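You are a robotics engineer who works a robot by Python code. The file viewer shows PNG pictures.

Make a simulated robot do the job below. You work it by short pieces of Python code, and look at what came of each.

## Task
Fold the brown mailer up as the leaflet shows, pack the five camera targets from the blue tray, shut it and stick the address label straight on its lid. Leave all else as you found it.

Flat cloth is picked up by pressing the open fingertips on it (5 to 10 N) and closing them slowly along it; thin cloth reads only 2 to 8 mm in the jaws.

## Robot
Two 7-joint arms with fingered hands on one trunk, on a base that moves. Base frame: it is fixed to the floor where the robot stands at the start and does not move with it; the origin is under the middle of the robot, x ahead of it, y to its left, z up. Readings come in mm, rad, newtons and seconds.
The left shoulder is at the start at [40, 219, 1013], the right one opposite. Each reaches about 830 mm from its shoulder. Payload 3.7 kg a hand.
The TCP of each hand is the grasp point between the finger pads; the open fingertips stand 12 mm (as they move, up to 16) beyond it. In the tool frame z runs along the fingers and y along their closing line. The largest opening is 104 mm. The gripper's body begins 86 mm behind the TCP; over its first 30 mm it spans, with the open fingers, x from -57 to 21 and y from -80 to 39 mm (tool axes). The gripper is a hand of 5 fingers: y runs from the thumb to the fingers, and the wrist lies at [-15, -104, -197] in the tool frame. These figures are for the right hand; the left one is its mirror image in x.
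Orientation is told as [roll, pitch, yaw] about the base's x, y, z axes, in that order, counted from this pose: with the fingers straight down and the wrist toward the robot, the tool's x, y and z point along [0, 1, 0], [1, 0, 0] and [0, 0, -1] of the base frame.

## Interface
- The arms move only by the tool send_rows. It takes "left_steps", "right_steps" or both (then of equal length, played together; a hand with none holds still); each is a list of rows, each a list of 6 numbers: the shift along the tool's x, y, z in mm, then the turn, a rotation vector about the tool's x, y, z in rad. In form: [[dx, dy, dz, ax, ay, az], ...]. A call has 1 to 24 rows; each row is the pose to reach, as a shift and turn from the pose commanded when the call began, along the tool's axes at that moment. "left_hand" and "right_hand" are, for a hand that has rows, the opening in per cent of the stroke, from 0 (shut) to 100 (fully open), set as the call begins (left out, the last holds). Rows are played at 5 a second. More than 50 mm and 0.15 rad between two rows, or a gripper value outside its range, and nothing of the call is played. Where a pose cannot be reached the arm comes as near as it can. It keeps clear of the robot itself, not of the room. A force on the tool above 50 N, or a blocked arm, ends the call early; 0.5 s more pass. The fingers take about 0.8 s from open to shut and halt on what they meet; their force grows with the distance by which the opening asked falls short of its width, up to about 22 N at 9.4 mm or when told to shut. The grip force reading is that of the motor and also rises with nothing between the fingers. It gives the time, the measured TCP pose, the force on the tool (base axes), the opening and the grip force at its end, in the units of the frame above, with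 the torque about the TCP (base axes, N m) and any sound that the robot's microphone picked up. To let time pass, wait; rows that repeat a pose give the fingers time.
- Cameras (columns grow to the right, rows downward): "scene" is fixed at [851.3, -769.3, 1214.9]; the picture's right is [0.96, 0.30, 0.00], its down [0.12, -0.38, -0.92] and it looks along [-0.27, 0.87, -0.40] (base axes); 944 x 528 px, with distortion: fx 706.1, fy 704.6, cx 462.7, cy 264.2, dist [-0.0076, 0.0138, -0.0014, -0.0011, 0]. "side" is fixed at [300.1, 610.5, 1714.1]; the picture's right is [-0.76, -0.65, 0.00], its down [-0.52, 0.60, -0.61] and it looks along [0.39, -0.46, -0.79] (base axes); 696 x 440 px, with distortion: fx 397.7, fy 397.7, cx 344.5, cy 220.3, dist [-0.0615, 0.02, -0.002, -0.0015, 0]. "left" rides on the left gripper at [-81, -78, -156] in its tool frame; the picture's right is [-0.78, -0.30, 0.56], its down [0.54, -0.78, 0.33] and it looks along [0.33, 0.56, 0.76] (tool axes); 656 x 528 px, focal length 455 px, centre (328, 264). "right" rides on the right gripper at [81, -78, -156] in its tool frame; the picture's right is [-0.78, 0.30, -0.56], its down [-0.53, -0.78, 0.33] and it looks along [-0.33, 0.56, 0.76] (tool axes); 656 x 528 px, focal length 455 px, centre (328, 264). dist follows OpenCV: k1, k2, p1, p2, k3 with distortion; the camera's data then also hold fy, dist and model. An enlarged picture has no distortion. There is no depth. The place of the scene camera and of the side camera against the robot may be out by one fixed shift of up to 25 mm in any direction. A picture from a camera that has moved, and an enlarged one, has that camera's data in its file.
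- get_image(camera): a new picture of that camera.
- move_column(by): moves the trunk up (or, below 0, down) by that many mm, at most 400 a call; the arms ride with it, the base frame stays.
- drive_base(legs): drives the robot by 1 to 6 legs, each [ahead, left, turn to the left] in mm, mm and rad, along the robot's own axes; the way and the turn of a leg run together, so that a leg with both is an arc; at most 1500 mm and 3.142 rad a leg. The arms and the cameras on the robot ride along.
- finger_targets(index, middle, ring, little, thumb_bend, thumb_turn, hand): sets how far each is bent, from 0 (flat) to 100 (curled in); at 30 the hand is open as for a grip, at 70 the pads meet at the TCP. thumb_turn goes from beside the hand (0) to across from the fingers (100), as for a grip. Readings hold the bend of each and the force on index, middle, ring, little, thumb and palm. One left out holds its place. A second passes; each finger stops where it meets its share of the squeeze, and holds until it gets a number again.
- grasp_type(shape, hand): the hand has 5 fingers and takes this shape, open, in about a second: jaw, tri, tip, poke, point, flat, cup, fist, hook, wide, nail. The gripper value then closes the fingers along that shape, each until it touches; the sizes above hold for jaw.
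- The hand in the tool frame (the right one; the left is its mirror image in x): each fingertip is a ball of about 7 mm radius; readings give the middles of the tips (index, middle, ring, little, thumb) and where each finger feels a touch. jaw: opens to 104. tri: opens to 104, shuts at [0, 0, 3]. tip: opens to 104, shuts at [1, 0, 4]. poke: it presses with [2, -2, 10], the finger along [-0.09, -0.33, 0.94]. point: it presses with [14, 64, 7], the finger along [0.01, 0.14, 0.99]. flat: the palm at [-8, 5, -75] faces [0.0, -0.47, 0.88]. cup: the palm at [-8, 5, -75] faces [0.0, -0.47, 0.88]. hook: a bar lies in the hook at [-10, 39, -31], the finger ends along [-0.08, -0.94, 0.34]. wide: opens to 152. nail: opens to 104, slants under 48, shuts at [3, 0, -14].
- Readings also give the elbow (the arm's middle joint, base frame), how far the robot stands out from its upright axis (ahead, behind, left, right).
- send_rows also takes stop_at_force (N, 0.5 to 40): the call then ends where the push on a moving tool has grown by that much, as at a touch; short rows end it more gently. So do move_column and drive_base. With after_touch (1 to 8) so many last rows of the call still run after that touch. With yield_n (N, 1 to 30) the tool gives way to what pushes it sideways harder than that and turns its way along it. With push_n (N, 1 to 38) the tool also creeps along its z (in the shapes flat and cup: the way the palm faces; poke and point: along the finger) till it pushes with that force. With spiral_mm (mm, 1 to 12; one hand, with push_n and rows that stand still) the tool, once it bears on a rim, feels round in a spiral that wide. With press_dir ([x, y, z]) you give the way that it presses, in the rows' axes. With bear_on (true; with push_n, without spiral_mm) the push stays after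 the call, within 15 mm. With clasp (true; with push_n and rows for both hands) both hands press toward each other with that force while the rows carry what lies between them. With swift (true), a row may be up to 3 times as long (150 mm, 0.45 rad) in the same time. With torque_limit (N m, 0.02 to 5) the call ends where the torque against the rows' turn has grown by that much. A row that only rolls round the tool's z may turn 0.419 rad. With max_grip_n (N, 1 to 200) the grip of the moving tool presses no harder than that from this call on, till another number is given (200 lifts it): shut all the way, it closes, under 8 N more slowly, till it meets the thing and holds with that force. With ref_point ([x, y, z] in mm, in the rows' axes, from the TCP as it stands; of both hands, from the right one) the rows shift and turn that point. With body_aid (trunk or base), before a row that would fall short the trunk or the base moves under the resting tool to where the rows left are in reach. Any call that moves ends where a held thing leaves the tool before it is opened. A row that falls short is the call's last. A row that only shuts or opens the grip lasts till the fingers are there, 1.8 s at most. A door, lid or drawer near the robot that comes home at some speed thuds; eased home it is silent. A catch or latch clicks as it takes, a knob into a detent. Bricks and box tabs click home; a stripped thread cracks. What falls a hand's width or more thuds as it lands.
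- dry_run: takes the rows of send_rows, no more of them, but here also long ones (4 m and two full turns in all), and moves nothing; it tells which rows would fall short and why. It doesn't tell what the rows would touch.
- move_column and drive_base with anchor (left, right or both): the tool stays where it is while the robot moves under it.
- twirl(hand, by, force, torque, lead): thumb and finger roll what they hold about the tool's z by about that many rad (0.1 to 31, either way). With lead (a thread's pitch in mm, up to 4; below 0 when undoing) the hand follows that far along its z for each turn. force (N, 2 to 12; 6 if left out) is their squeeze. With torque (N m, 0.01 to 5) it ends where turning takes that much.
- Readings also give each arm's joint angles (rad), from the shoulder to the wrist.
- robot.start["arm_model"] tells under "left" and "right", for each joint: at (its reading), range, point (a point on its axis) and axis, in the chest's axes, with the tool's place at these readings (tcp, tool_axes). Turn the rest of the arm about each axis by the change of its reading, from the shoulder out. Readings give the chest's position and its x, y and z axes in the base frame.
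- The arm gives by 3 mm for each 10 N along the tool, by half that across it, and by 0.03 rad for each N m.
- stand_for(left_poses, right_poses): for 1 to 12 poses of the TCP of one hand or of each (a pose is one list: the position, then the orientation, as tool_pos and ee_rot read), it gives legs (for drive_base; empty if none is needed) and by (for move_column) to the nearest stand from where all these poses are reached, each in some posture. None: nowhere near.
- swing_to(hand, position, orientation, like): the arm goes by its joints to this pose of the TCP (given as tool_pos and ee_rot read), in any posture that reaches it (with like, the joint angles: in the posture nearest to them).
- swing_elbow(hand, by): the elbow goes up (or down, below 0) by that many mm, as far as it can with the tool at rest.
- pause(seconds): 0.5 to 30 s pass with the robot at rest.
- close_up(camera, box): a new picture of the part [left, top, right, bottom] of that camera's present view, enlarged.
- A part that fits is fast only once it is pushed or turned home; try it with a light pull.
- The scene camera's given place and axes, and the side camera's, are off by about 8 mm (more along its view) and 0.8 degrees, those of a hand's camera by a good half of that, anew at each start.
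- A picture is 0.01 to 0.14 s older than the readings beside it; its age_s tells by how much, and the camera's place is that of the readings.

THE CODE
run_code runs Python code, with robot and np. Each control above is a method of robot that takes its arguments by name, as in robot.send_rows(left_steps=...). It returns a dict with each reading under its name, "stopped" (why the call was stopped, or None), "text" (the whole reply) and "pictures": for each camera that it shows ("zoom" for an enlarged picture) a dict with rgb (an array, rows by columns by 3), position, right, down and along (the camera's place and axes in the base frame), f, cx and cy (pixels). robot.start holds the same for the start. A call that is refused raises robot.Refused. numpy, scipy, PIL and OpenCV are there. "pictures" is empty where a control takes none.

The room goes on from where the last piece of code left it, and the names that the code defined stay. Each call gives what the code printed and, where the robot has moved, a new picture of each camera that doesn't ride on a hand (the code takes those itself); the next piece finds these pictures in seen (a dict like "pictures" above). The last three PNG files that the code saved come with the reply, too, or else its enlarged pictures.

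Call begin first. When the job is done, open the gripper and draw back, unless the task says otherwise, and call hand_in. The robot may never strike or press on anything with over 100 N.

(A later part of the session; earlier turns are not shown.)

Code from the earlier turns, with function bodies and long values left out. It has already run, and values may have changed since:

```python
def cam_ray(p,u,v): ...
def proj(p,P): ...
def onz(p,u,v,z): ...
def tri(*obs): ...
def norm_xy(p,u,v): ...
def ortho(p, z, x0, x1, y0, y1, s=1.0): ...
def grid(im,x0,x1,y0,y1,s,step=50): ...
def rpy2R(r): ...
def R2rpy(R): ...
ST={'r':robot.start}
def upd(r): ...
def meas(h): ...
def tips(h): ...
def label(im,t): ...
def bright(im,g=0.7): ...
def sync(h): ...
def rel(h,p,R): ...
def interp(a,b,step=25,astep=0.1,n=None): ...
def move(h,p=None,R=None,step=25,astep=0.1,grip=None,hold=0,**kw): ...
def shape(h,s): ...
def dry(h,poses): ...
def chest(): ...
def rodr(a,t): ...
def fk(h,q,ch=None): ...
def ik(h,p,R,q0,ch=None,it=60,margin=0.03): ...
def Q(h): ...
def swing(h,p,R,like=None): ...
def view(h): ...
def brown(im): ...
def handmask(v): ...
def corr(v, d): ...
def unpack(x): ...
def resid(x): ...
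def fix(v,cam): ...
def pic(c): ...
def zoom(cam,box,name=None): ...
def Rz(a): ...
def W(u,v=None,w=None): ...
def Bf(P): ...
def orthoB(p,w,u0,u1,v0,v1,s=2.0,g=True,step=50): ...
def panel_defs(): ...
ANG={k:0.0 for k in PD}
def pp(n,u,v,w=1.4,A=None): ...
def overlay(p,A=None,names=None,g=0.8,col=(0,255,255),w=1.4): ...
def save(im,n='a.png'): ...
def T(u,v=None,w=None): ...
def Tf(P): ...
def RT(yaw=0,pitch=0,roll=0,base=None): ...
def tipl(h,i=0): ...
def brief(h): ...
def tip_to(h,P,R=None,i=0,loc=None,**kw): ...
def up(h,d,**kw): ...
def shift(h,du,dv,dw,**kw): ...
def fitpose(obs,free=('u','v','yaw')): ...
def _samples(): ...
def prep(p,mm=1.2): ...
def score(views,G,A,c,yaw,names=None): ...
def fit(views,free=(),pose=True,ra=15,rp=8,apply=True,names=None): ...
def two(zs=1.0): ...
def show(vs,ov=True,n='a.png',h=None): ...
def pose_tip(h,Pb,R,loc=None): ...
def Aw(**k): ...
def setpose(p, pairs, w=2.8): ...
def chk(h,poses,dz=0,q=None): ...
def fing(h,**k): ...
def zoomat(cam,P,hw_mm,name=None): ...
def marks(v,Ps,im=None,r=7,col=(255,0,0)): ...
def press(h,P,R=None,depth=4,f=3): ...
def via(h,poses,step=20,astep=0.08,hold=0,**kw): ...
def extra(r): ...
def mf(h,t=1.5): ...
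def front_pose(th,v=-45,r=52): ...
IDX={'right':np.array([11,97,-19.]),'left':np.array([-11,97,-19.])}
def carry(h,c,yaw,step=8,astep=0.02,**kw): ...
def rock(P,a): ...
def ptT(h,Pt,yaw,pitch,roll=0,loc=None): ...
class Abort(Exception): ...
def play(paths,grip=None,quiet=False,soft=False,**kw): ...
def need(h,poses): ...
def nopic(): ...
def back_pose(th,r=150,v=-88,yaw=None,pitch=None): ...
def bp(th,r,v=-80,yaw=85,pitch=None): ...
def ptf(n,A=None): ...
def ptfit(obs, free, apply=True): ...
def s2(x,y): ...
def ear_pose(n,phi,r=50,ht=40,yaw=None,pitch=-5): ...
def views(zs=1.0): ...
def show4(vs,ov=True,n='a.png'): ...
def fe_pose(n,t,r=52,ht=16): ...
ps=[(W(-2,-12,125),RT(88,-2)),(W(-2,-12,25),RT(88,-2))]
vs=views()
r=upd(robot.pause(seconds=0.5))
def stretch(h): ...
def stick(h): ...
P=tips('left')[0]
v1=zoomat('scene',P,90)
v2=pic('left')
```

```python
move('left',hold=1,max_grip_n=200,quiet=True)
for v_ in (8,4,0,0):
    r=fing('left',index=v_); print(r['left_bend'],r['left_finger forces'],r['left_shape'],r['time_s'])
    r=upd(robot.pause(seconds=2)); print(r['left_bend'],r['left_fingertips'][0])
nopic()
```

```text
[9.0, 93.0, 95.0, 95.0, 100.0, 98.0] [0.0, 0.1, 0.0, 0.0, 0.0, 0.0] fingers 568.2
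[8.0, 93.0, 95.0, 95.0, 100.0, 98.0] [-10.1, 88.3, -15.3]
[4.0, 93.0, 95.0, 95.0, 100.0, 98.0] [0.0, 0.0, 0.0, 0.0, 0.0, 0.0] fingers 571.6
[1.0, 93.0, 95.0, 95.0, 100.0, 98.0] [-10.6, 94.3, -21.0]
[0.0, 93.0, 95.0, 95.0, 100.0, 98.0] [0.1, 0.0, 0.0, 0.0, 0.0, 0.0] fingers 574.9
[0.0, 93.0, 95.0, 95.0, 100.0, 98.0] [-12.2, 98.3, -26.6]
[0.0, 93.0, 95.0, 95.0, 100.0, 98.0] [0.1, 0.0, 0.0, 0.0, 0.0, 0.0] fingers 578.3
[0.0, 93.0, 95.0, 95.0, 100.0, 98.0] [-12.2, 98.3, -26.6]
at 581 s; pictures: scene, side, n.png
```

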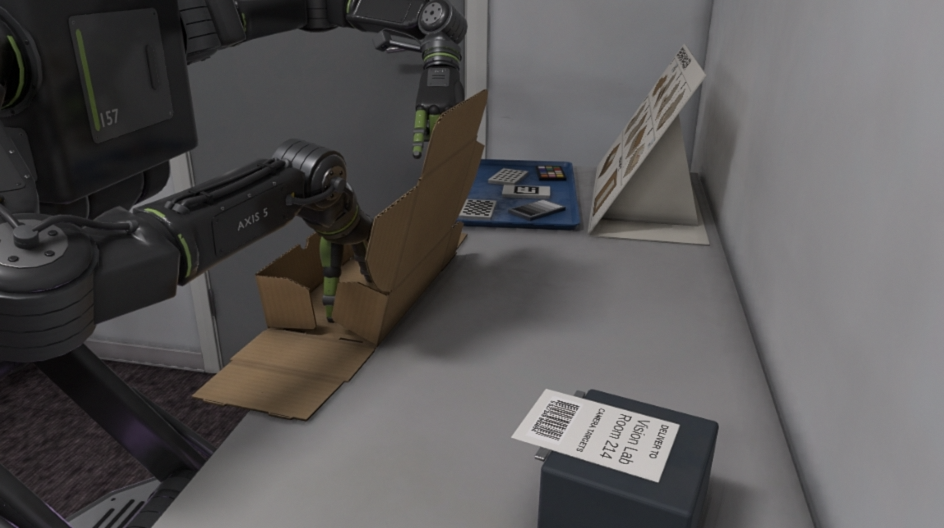

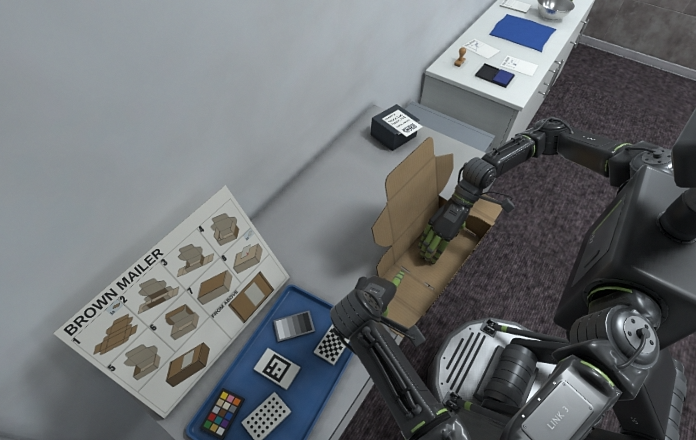

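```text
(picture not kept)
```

```python
IDX={'right':np.array([12,99,-22.]),'left':np.array([-12,99,-22.])}
def be_pose(n,t,r=52,ht=16): return ear_pose(n,t,r=r,ht=ht,yaw=np.interp(t,[0,60,125],[88,78,65]),pitch=np.interp(t,[0,90],[14,8]))
ANG.update(beL=0,feL=0)
ps0=[pose_tip('left',(100,225,90),RT(-85,12)),pose_tip('left',(105,205,30),RT(-88,14)),be_pose('beL',-18,ht=18)]
ps=[be_pose('beL',t) for t in range(-12,62,6)]
chk('left',ps0+ps[::6]); need('left',ps0+ps)
via('left',ps0[:1],quiet=True); via('left',ps0[1:],step=8,stop_at_force=4); via('left',ps,step=6,hold=1,soft=True,stop_at_force=5)
ANG['beL']=58; vs=views(); fit(vs,['beL','back'],ra=14,rp=5); show4(vs)
```

```text
q [ 1.74  0.87 -1.92  1.21  2.18 -1.3  -1.37] err 0.0 0.0 elbow [-266.  468.  348.] wrist [ 16. 400. 304.]
 q [ 1.63  0.79 -1.94  1.17  2.15 -1.2  -1.41] err 0.0 0.0 elbow [-246.  449.  326.] wrist [ 27. 370. 249.]
 q [ 1.62  0.75 -1.96  1.27  2.12 -1.11 -1.29] err 0.0 0.0 elbow [-237.  439.  322.] wrist [ 17. 325. 232.]
 q [ 1.62  0.77 -1.96  1.3   2.11 -1.1  -1.29] err 0.1 0.0 elbow [-241.  444.  323.] wrist [ 12. 328. 231.]
 q [ 1.67  0.91 -1.99  1.51  2.07 -1.03 -1.16] err 0.0 0.0 elbow [-273.  475.  330.] wrist [-30. 341. 235.]
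 q [ 1.71  1.02 -2.03  1.73  2.   -0.91 -0.96] err 0.1 0.0 elbow [-301.  497.  335.] wrist [-76. 337. 235.]
L tcp=[110.4 262.9  17.2] idx=[102.5 160.7  18.9] th=[103.3 253.9  56.2] F=[ 0.4 -0.3  0.2] w=85.3 ff=[0.1, 0.1, 0.0, 0.0, 0.0, 0.0] err [2.1 2.  2.3]
L tcp=[ 30.1 250.7  25.1] idx=[ 34.8 144.   40.6] th=[ 23.4 244.4  64.6] F=[1.5 1.1 0.2] w=88.8 ff=[1.2, 0.0, 0.1, 0.0, 0.0, 0.1] err [2.8 2.9 2.1]
pose [-133.2   23.2    0. ] -5.5 {'front': 83.0, 'back': 90.9, 'beL': 43.9, 'feR': 91.6, 'beR': 101.6, 'dustR': 15.2} score 703
at 597 s; pictures: scene, side, a.png
```

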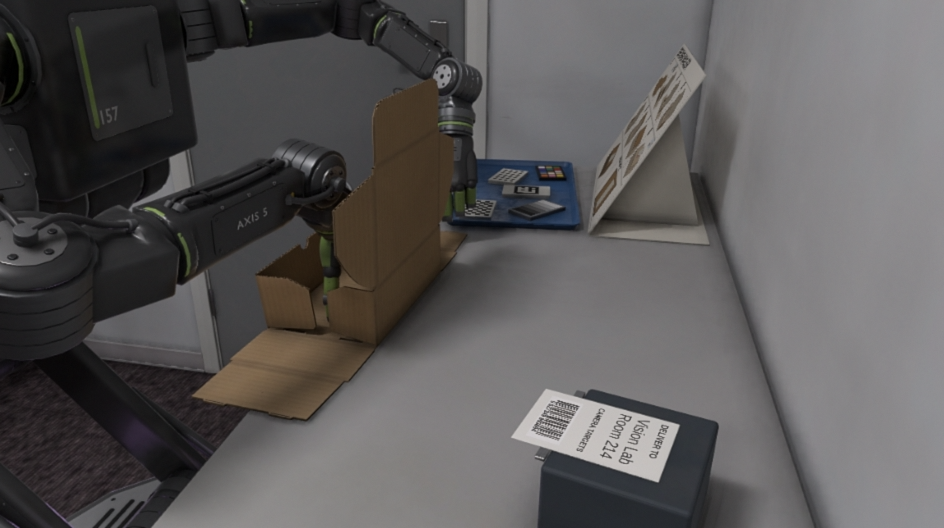

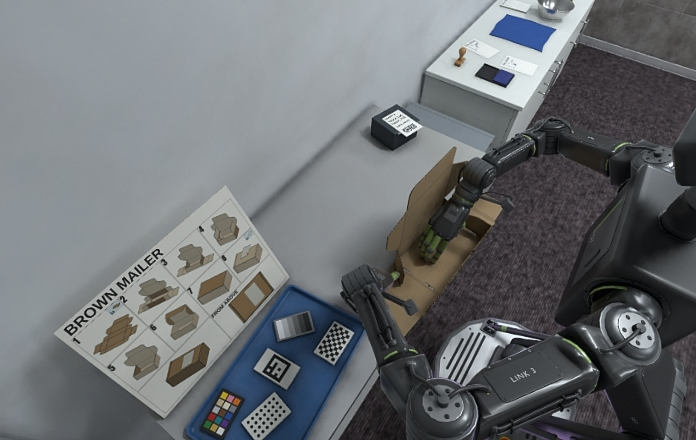

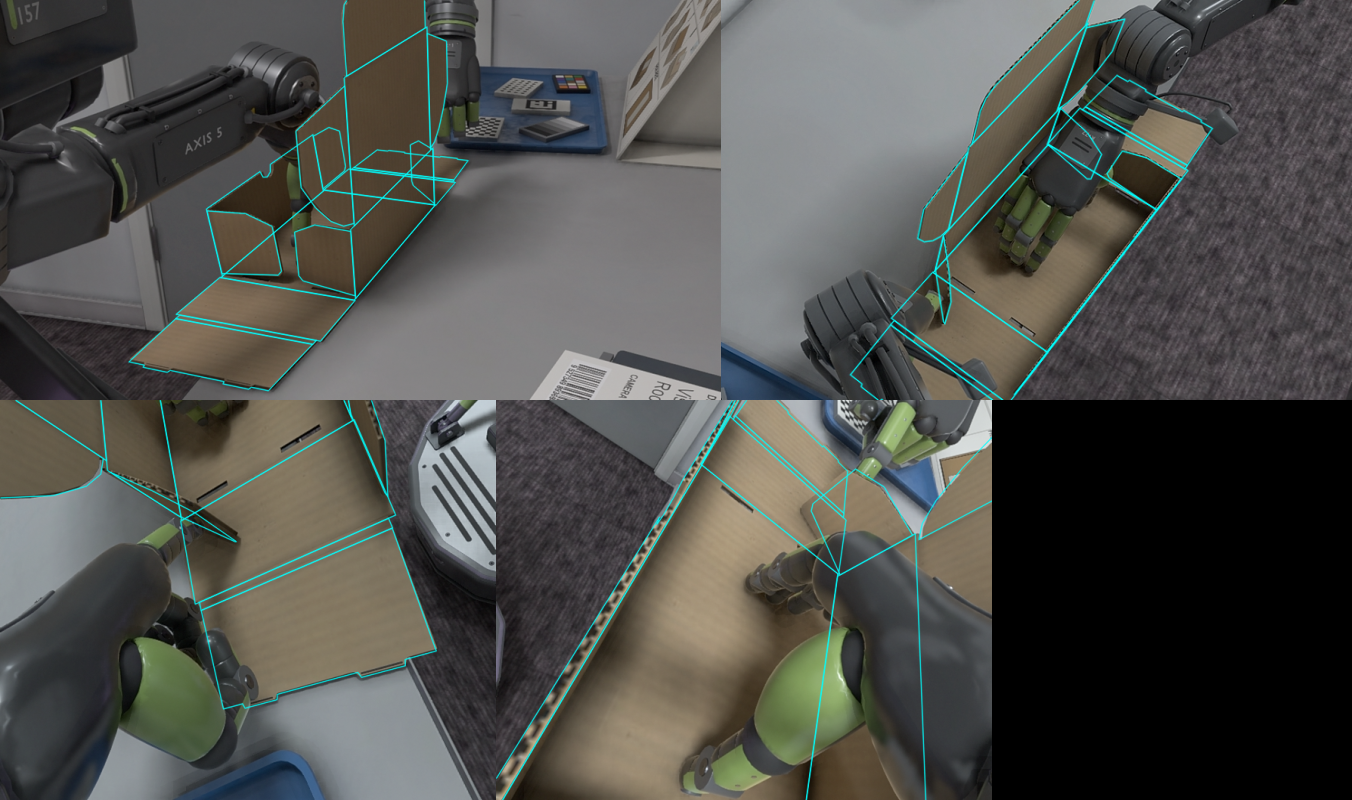

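```python
ANG['beL']=54; fit(vs,['beL'],ra=6,pose=False); ANG['back']=88
via('left',[be_pose('beL',t,ht=h_) for t,h_ in [(58,30),(62,22),(68,17)]+[(t,16) for t in range(74,117,6)]],step=6,hold=1,soft=True,stop_at_force=5)
ANG['beL']=117; vs=views(); fit(vs,['beL','back'],ra=10,rp=4); show4(vs)
```

```text
pose [-133.2   23.2    0. ] -5.5 {'front': 83.0, 'back': 90.9, 'beL': 44.0, 'feR': 91.6, 'beR': 101.6, 'dustR': 15.2} score 703
L tcp=[ -5.3 196.6  12.5] idx=[15.4 96.7 26.5] th=[-11.1 190.4  52.1] F=[-0.1  0.3  0. ] w=86.3 ff=[0.9, 0.0, 0.1, 0.0, 0.0, 0.0] err [2.1 1.3 1.4]
pose [-132.9   23.8    0. ] -5.5 {'front': 83.0, 'back': 79.8, 'beL': 111.9, 'feR': 91.6, 'beR': 101.6, 'dustR': 15.2} score 705
at 606 s; pictures: scene, side, a.png
```

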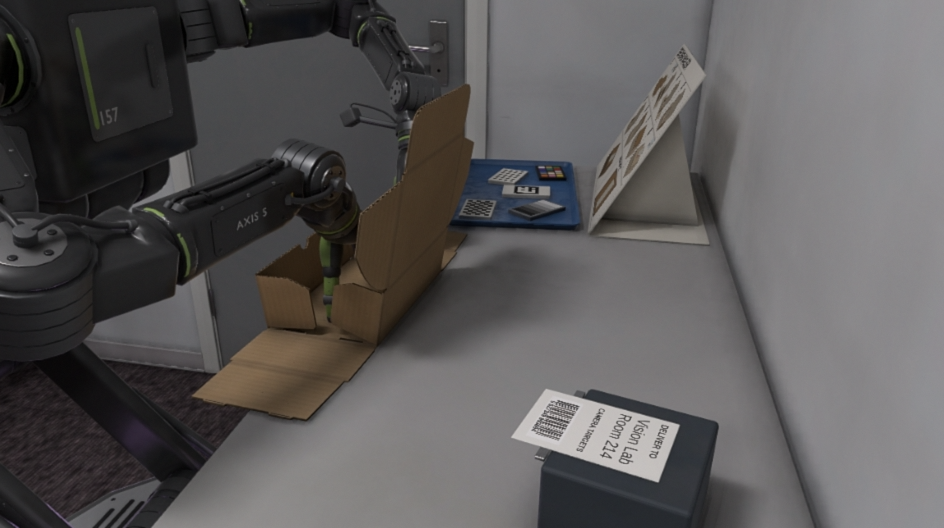

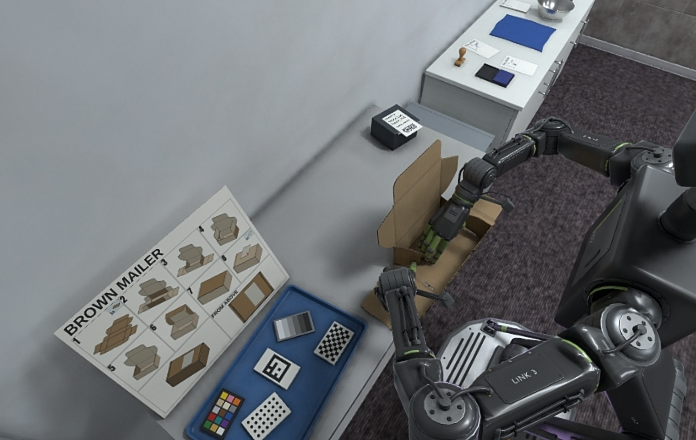

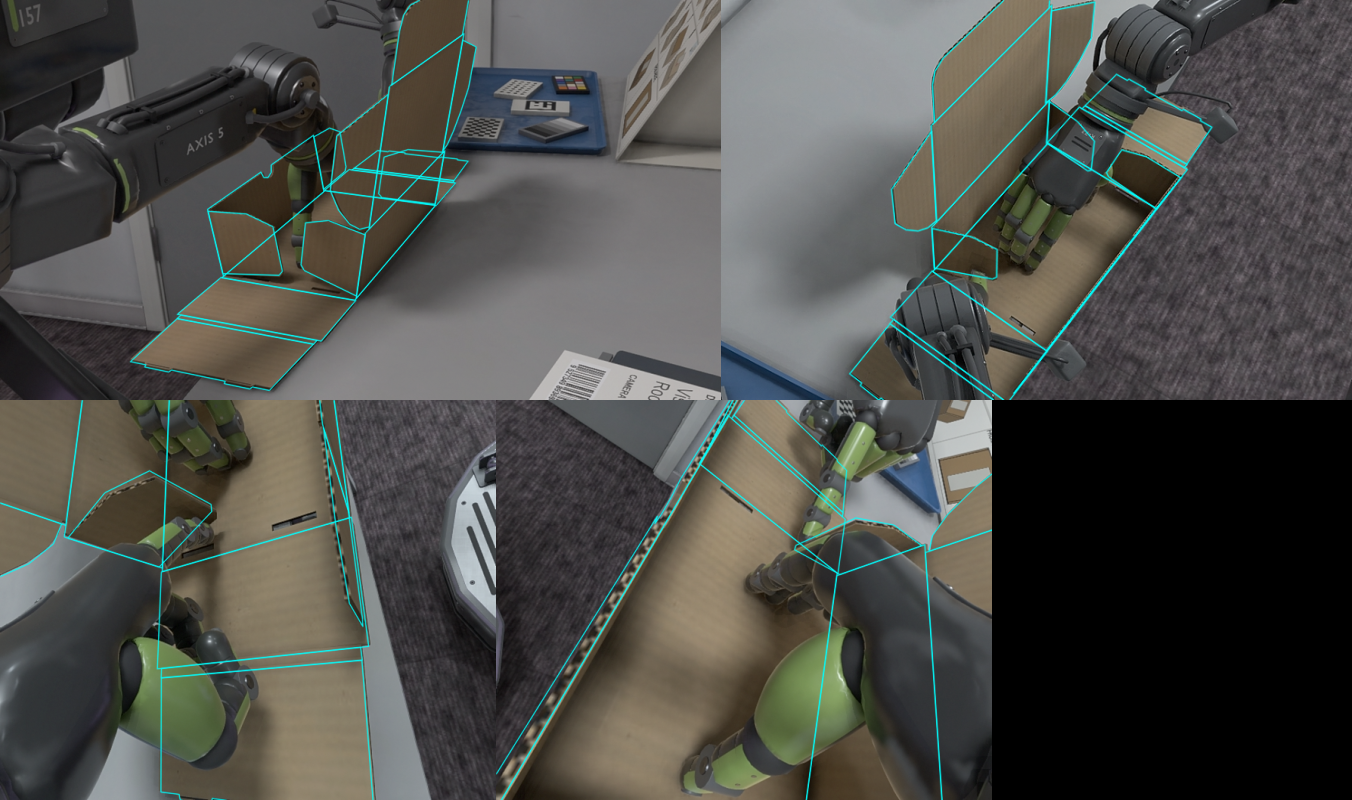

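```python
ANG['back']=84
via('left',[be_pose('beL',t,r=48) for t in (118,121,124,126)],step=6,hold=1,soft=True,stop_at_force=5)
ANG.update(beL=121,back=79); vs=views(); fit(vs,['beL','back'],ra=8,rp=3)
ANG['back']=84
via('left',[be_pose('beL',t,r=48) for t in range(120,70,-6)]+[pose_tip('left',(15,175,50),RT(-78,8))],step=8,hold=1,soft=True)
ANG.update(beL=91,back=79); vs=views(); fit(vs,['beL','back','front'],ra=8,rp=3); show4(vs)
```

```text
L tcp=[ -1.3 189.   14.5] idx=[31.1 97.9 23.4] th=[ -6.9 182.4  54.1] F=[-1.   0.9 -0.1] w=82.7 ff=[1.0, 0.1, 0.0, 0.0, 0.0, 0.0] err [1.2 0.8 0.6]
pose [-132.8   23.8    0. ] -5.5 {'front': 83.0, 'back': 78.8, 'beL': 119.7, 'feR': 91.6, 'beR': 101.6, 'dustR': 15.2} score 703
L tcp=[  6.3 279.1  42.7] idx=[ 15.3 180.4  53.7] th=[ -0.8 273.9  82.2] F=[-0.6  0.6  0.1] w=83.9 ff=[0.0, 0.0, 0.0, 0.0, 0.0, 0.0] err [0.6 2.7 0.7]
pose [-132.6   22.9    0. ] -5.3 {'front': 82.8, 'back': 78.8, 'beL': 93.9, 'feR': 91.6, 'beR': 101.6, 'dustR': 15.2} score 749
at 618 s; pictures: scene, side, a.png
```

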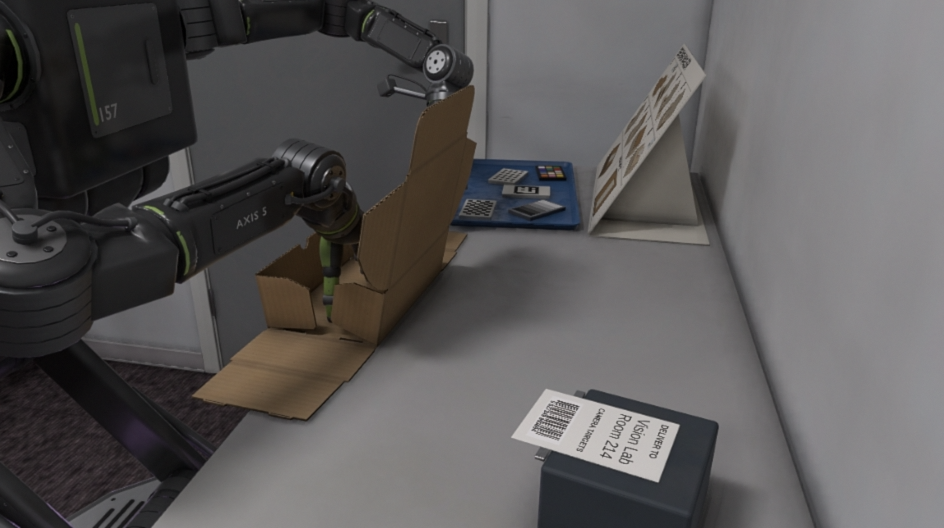

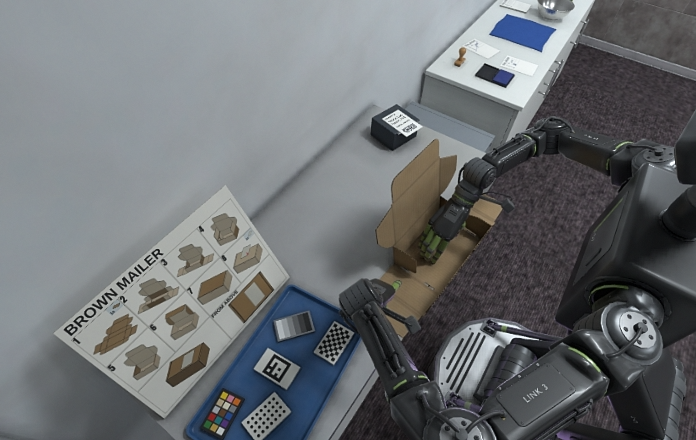

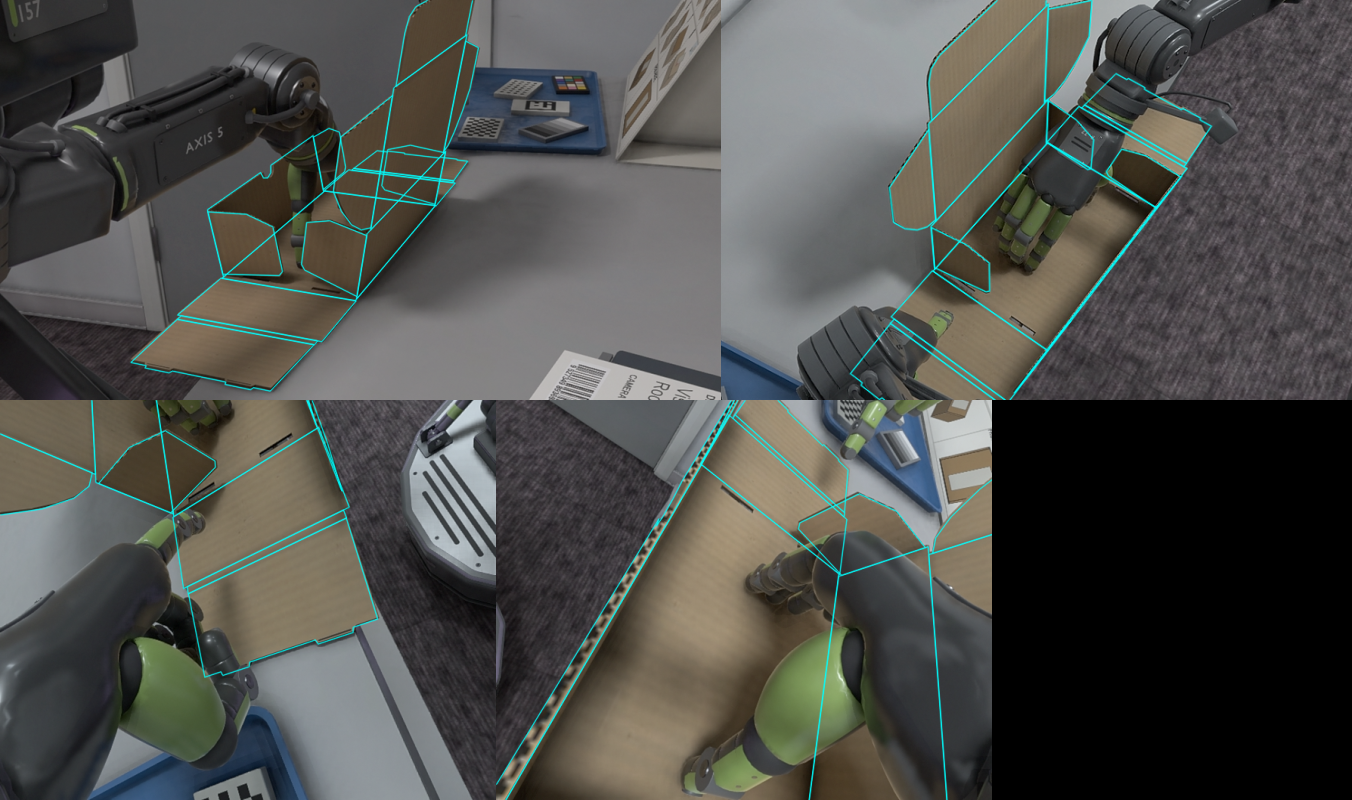

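```python
ANG['front']=88
def fe_pose(n,t,r=51,ht=14): return ear_pose(n,t,r=r,ht=ht,yaw=np.interp(t,[0,60,125],[76,85,92]),pitch=10)
ps0=[pose_tip('left',(0,215,60),RT(-78,8)),pose_tip('left',(-90,215,45),RT(-78,10)),pose_tip('left',(-99,195,22),RT(-78,10)),fe_pose('feL',-20)]
ps=[fe_pose('feL',t) for t in range(-14,115,6)]
chk('left',ps0+ps[::7]); need('left',ps0+ps[::2])
via('left',ps0,step=12,quiet=True); via('left',ps,step=7,hold=1,soft=True,stop_at_force=4)
ANG.update(feL=113,front=84); vs=views(); fit(vs,['feL','front'],ra=10,rp=4); show4(vs)
```

```text
q [ 1.71  1.25 -1.94  1.76  2.04 -1.07 -1.14] err 0.0 0.0 elbow [-366.  533.  333.] wrist [-106.  416.  262.]
 q [ 1.73  1.52 -1.99  2.07  1.86 -1.07 -1.04] err 0.0 0.0 elbow [-446.  553.  322.] wrist [-195.  417.  253.]
 q [ 1.68  1.49 -2.04  2.12  1.79 -0.97 -0.98] err 0.0 0.0 elbow [-439.  552.  321.] wrist [-206.  398.  230.]
 q [ 1.66  1.42 -2.06  2.2   1.68 -0.88 -0.78] err 0.0 0.0 elbow [-418.  548.  321.] wrist [-214.  361.  222.]
 q [ 1.66  1.41 -2.06  2.18  1.69 -0.88 -0.79] err 0.1 0.0 elbow [-415.  547.  322.] wrist [-209.  363.  223.]
 q [ 1.66  1.27 -2.03  2.02  1.83 -0.9  -0.93] err 0.1 0.0 elbow [-372.  535.  326.] wrist [-160.  361.  224.]
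 q [ 1.65  1.1  -2.    1.88  1.91 -0.92 -1.02] err 0.1 0.0 elbow [-323.  512.  329.] wrist [-116.  332.  225.]
 q [ 1.63  0.98 -1.99  1.85  1.92 -0.91 -1.01] err 0.0 0.0 elbow [-290.  490.  329.] wrist [-100.  292.  225.]
L tcp=[ -8.6 204.2  14.8] idx=[-17.6 101.6  25.2] th=[-16.8 199.9  54.1] F=[0.7 0.9 0.1] w=86.1 ff=[0.8, 0.0, 0.0, 0.1, 0.0, 0.0] err [-0.2  1.3  2.1]
pose [-132.1   23.4    0. ] -5.8 {'front': 87.1, 'back': 78.8, 'feL': 103.7, 'beL': 93.9, 'feR': 91.6, 'beR': 101.6, 'dustR': 15.2} score 697
at 634 s; pictures: scene, side, a.png
```

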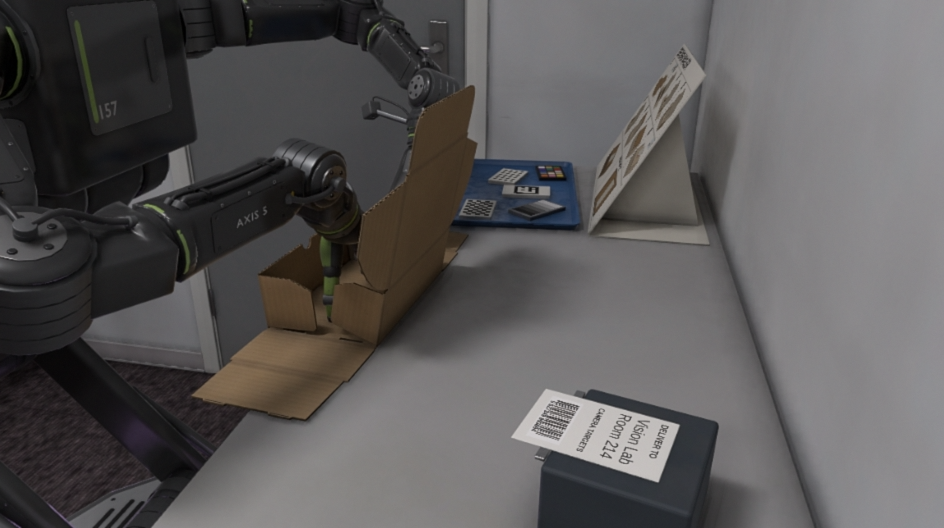

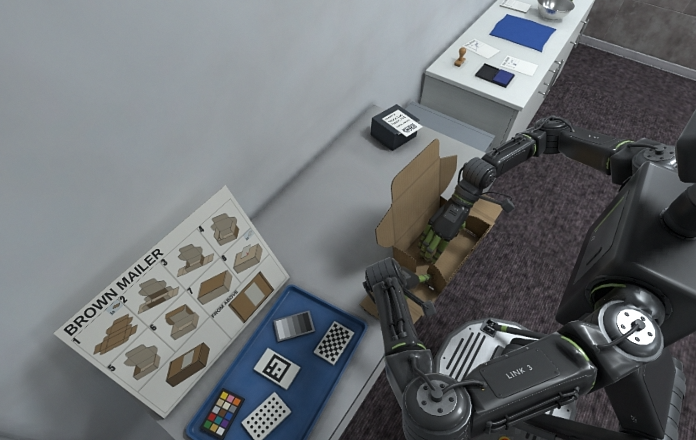

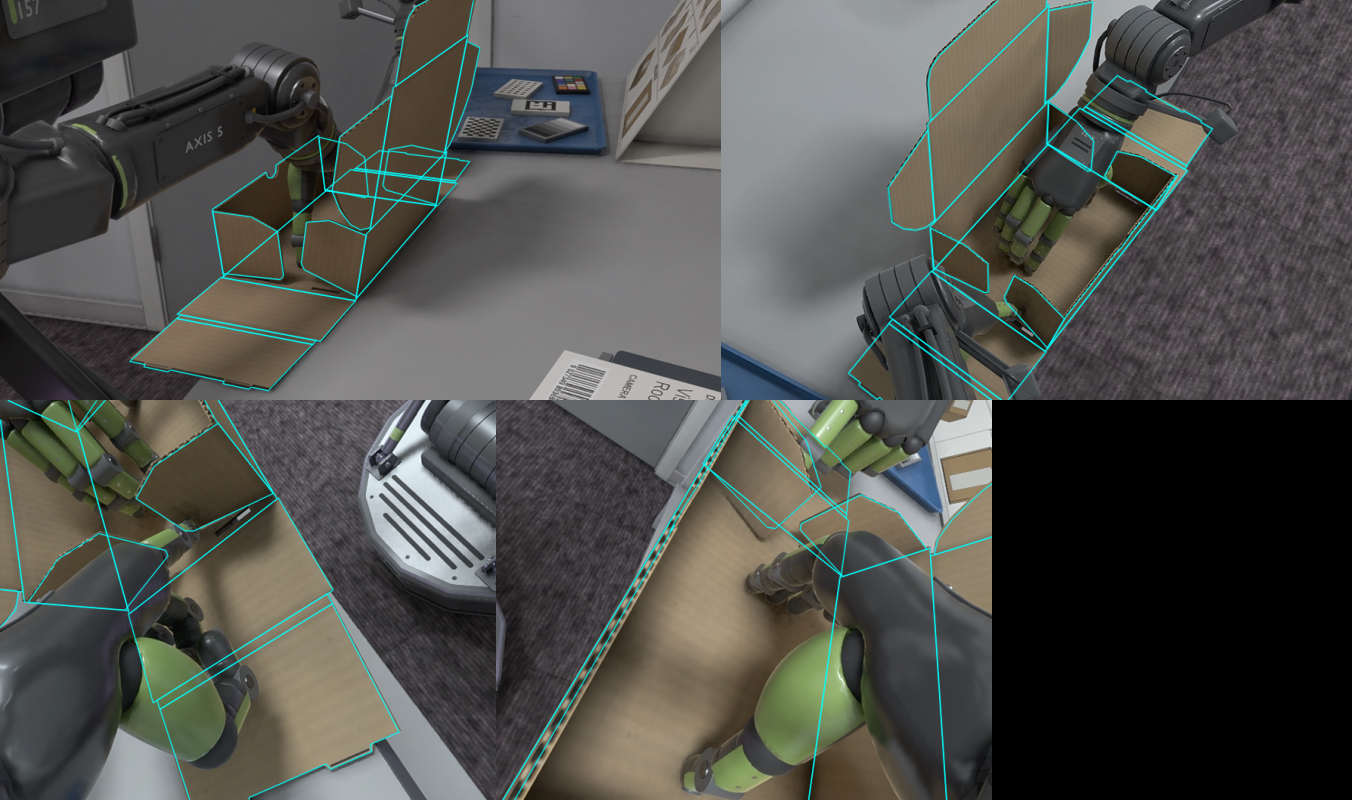

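```python
ANG['front']=88
via('left',[fe_pose('feL',t,r=49) for t in (115,118,121,123)],step=6,hold=1,soft=True,stop_at_force=5)
via('left',[fe_pose('feL',t,r=49) for t in range(118,70,-6)]+[pose_tip('left',(-25,185,60),RT(-85,8))],step=8,hold=1,soft=True)
ANG.update(feL=91,front=85); vs=views(); fit(vs,['feL','front','beL','back'],ra=8,rp=3); show4(vs)
```

```text
L tcp=[-10.  196.3  11.9] idx=[-30.1 102.2  15.8] th=[-17.8 190.8  52.6] F=[ 0.2  1.2 -0.4] w=81.3 ff=[0.8, 0.0, 0.1, 0.1, 0.1, 0.0] err [ 0.9  2.2 -0.6]
L tcp=[-20.4 287.7  53.5] idx=[-24.4 188.6  63.6] th=[-28.1 283.   93.1] F=[ 1.1 -0.7  0.3] w=83.9 ff=[0.1, 0.1, 0.0, 0.0, 0.0, 0.1] err [1.5 0.9 1.5]
pose [-132.2   23.5    0. ] -5.8 {'front': 85.4, 'back': 78.8, 'feL': 86.9, 'beL': 94.4, 'feR': 91.6, 'beR': 101.6, 'dustR': 15.2} score 731
at 644 s; pictures: scene, side, a.png
```

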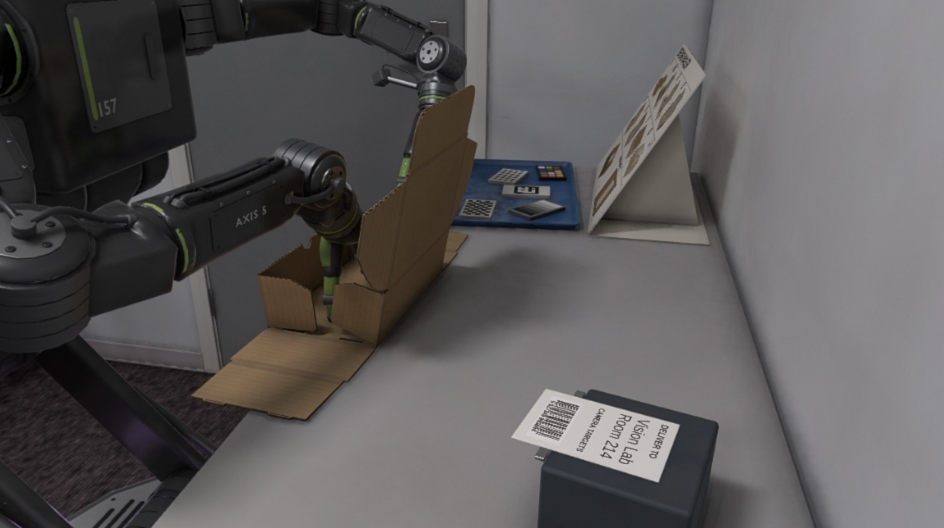

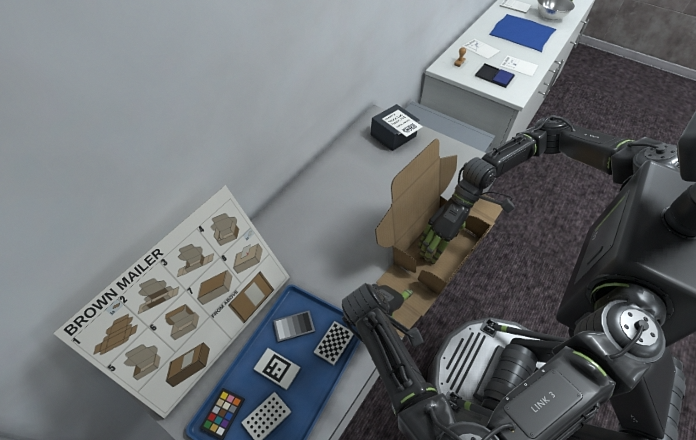

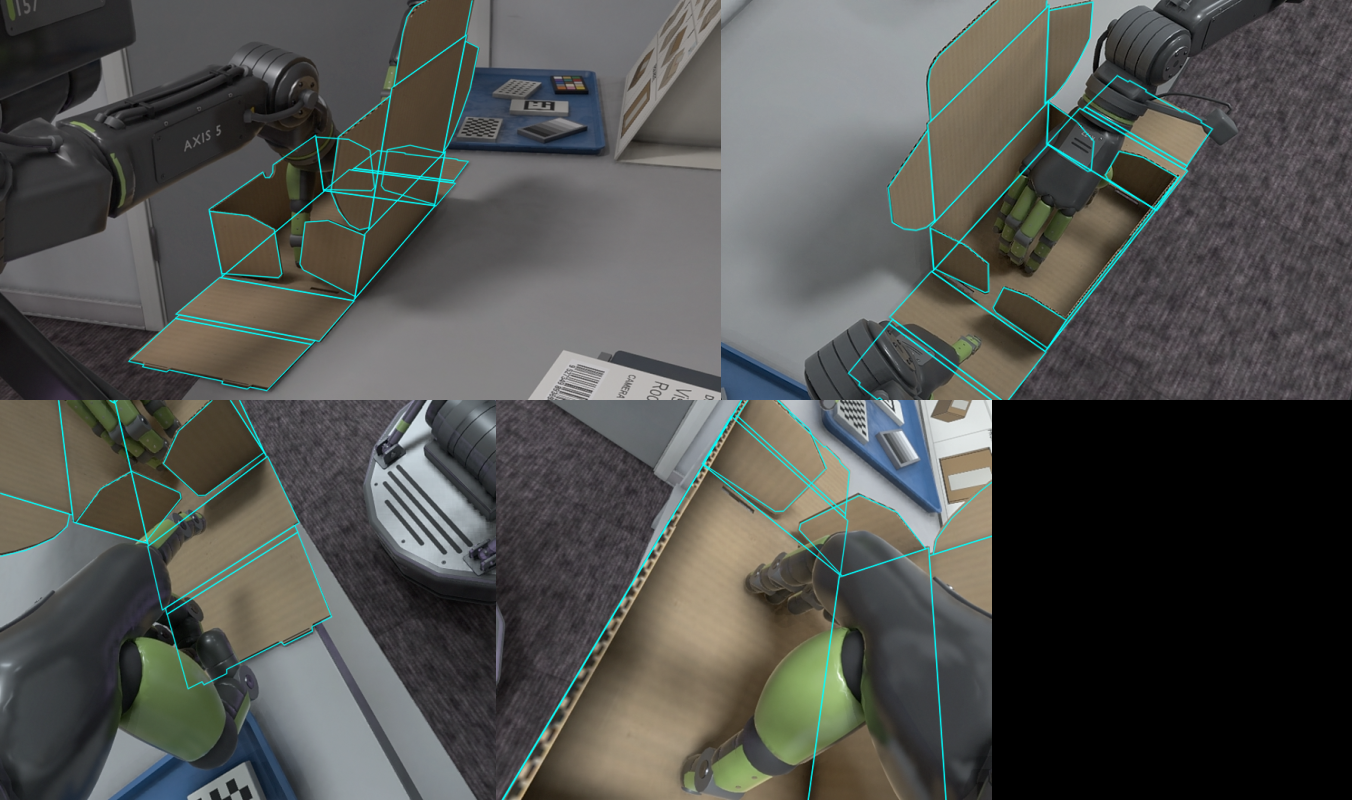

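```python
up('right',18,step=5,quiet=True)
move('right',W(0,-45,30),RT(88,-1),grip=50,hold=3,quiet=True); print(ST['r']['right_fingertips'])
press('right',W(0,-45,5),depth=6.5)
def side_pose(sd,th,r=57,u=None,yaw=None,pitch=None):
    s=1 if sd=='L' else -1; h='left' if s>0 else 'right'
    u=np.interp(th,[15,70],[-57,-15]) if u is None else u
    yaw=np.interp(th,[10,70],[38,80]) if yaw is None else yaw
    pitch=np.interp(th,[15,85],[-38,-12]) if pitch is None else pitch
    return pose_tip(h,pp('side'+sd,u,s*(115.5+r),-7.5,Aw(**{'side'+sd:th})),RT(-s*yaw,pitch))
ps0=[pose_tip('left',(-70,215,70),RT(-65,-10)),pose_tip('left',(-110,215,40),RT(-45,-32)),pose_tip('left',(-105,205,-22),RT(-38,-38)),side_pose('L',-16)]
ps=[side_pose('L',t) for t in range(-12,93,5)]
chk('left',ps0+ps[::5]); need('left',ps0+ps[::2])
via('left',ps0[:2],step=15,quiet=True); via('left',ps0[2:],step=6,stop_at_force=4,hold=1)
vs=views(); show4(vs)
```

```text
[[6.2, 29.9, 3.2], [-11.2, 32.2, 3.2], [-26.8, 34.0, 0.0], [-43.0, 35.6, -12.0], [0.3, -30.7, 2.8]]
STOPPED stopped in row 12 (right hand): the force on the tool changed by as mu
R tcp=[  1.2 -44.7  14.5] idx=[ -3.4 -11.7  10.6] th=[ -0.3 -80.   11.3] F=[-0.1 -2.  12.9] w=52.3 ff=[0.1, 0.1, 0.0, 0.0, 12.4, 0.0] err [1.4 0.8 4.8]
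 q [ 1.49  1.64 -1.93  1.99  2.28 -0.78 -1.38] err 0.0 0.0 elbow [-486.  555.  324.] wrist [-231.  471.  207.]
 q [ 1.75  1.98 -2.54  2.09  2.83 -0.53 -2.1 ] err 25.8 0.055 elbow [-593.  532.  294.] wrist [-368.  475.  115.]
 q [ 1.72  2.04 -2.54  2.13  2.83 -0.45 -2.1 ] err 94.9 0.19 elbow [-611.  525.  296.] wrist [-388.  467.  114.]
 q [ 1.73  1.83 -2.54  2.22  2.83 -0.21 -1.96] err 106.3 0.254 elbow [-547.  547.  304.] wrist [-340.  426.  134.]
 q [ 1.74  1.83 -2.54  2.22  2.83 -0.22 -1.96] err 104.0 0.247 elbow [-550.  546.  303.] wrist [-341.  428.  134.]
 q [ 1.77  1.86 -2.54  2.21  2.83 -0.28 -1.97] err 87.9 0.204 elbow [-556.  544.  299.] wrist [-340.  433.  136.]
 q [ 1.82  1.56 -2.54  2.05  2.83 -0.41 -1.93] err 43.5 0.125 elbow [-464.  554.  319.] wrist [-263.  434.  142.]
 q [ 1.2   1.28 -1.75  1.73  2.61 -0.76 -1.73] err 0.0 0.0 elbow [-381.  535.  288.] wrist [-151.  427.  142.]
 q [ 1.38  1.21 -1.82  1.79  2.35 -0.8  -1.44] err 0.0 0.0 elbow [-356.  527.  302.] wrist [-125.  388.  187.]
L tcp=[-96.5 218.6 -99.4] idx=[-56.8 171.2 -21.2] th=[-122.   227.7  -68.4] F=[0.5 0.2 0.4] w=83.8 ff=[0.0, 0.0, 0.0, 0.0, 0.0, 0.1] err [3.9 1.6 1.8]
at 665 s; pictures: scene, side, a.png
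```

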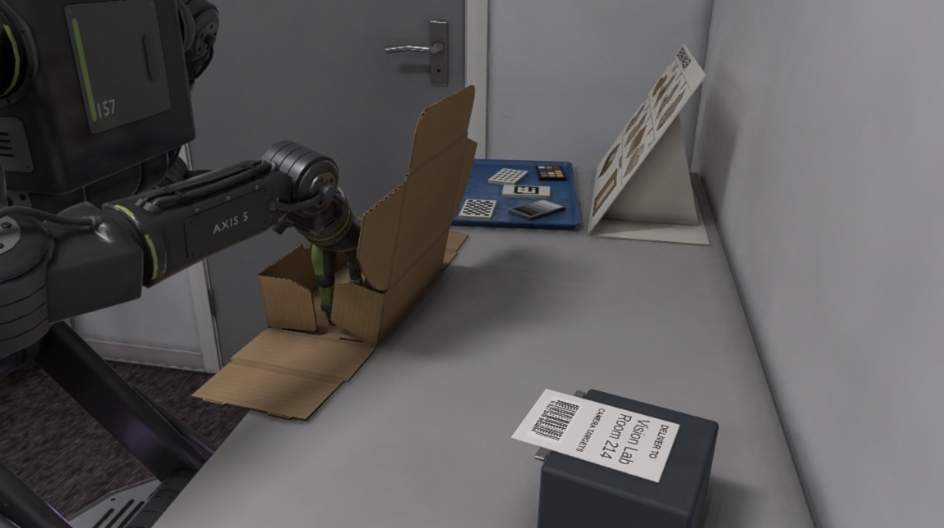

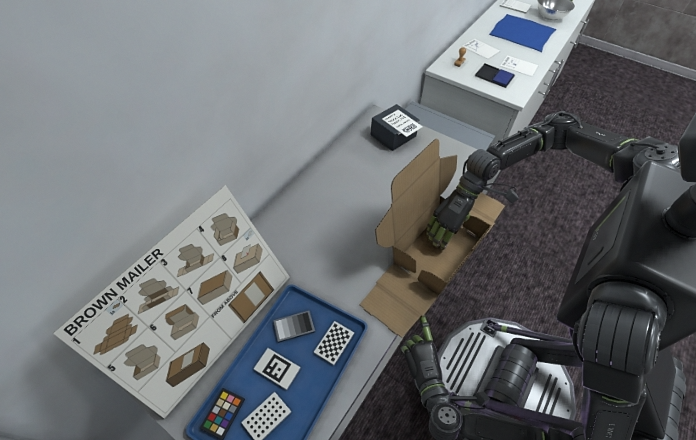

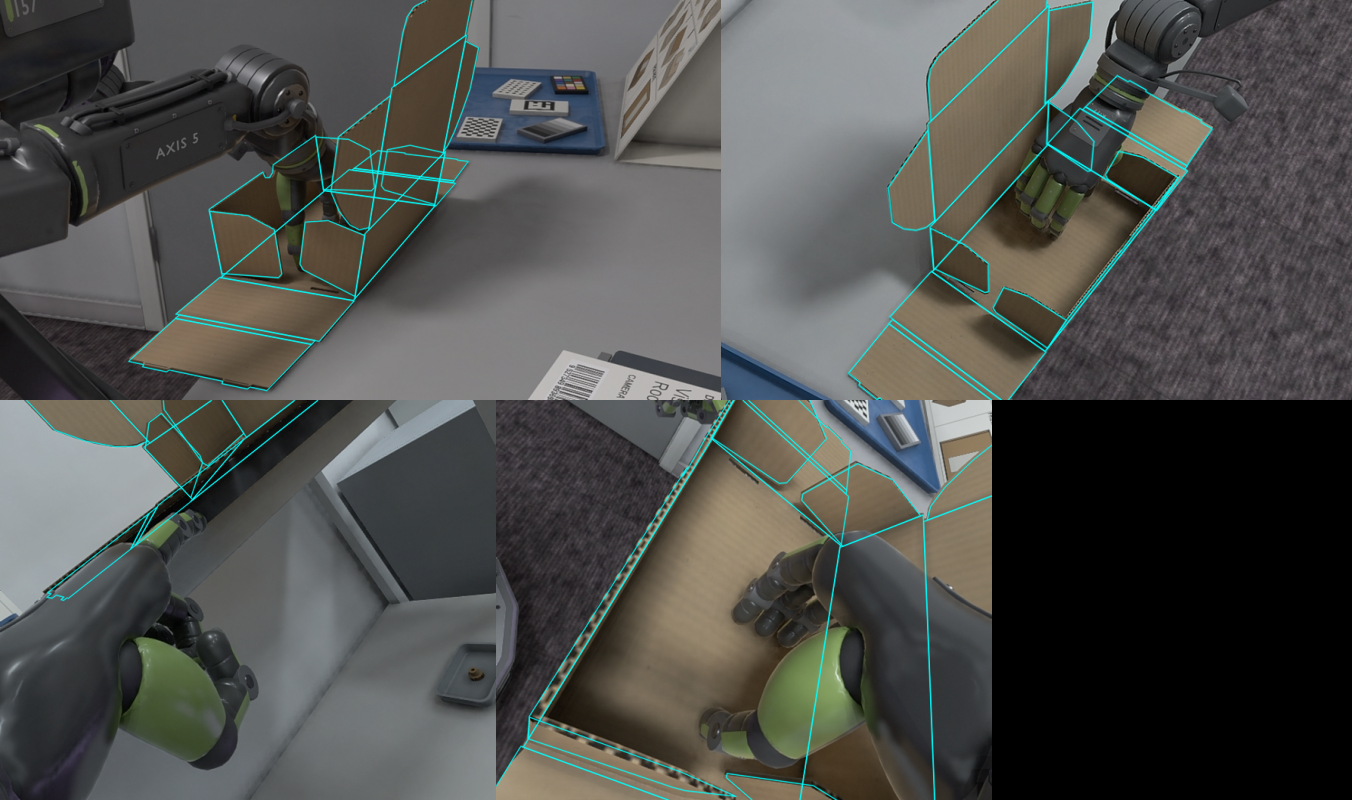

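```python
up('right',14,step=5,quiet=True)
move('right',W(0,-34,24),RT(88,2.5),hold=1,quiet=True)
press('right',W(0,-34,5),depth=7)
print(Q('left'))
need('left',ps)
via('left',ps[:10],step=7,hold=1,soft=True,stop_at_force=7); print(brief('right'))
ANG['sideL']=28; vs=views(); fit(vs,['sideL'],ra=12,rp=5); show4(vs)
```

```text
STOPPED stopped in row 8 (right hand): the force on the tool changed by as muc
R tcp=[ -0.  -33.1  14.9] idx=[-4.5 -1.2 10.2] th=[ -1.2 -66.4  12.1] F=[ 1.4 -2.8 11.6] w=51.3 ff=[8.8, 3.3, 0.0, 0.0, 0.1, 0.1] err [0.3 1.3 5.4]
[-0.504  0.206  0.389  1.84   1.712 -1.061 -1.59 ]
STOPPED stopped in row 12 (left hand): the force on the tool changed by as muc
L tcp=[-86.4 230.8 -57.3] idx=[-50.8 174.7  14.7] th=[-108.5  242.9  -25.9] F=[-4.8  0.4 -1.8] w=83.0 ff=[1.9, 0.1, 0.1, 4.1, 0.1, 0.0] err [0. 0. 0.]
R tcp=[  1.4 -32.4  18. ] idx=[-2.9  5.5 12.9] th=[  0.2 -65.7  15.1] F=[-1.  -0.1  4.3] w=55.4 ff=[2.4, 1.0, 0.0, 0.0, 0.0, 0.1]
pose [-133.    22.8    0. ] -5.2 {'front': 85.4, 'back': 78.8, 'feL': 86.9, 'beL': 94.4, 'sideL': 21.1, 'feR': 91.6, 'beR': 101.6, 'dustR': 15.2} score 694
at 675 s; pictures: scene, side, a.png
```

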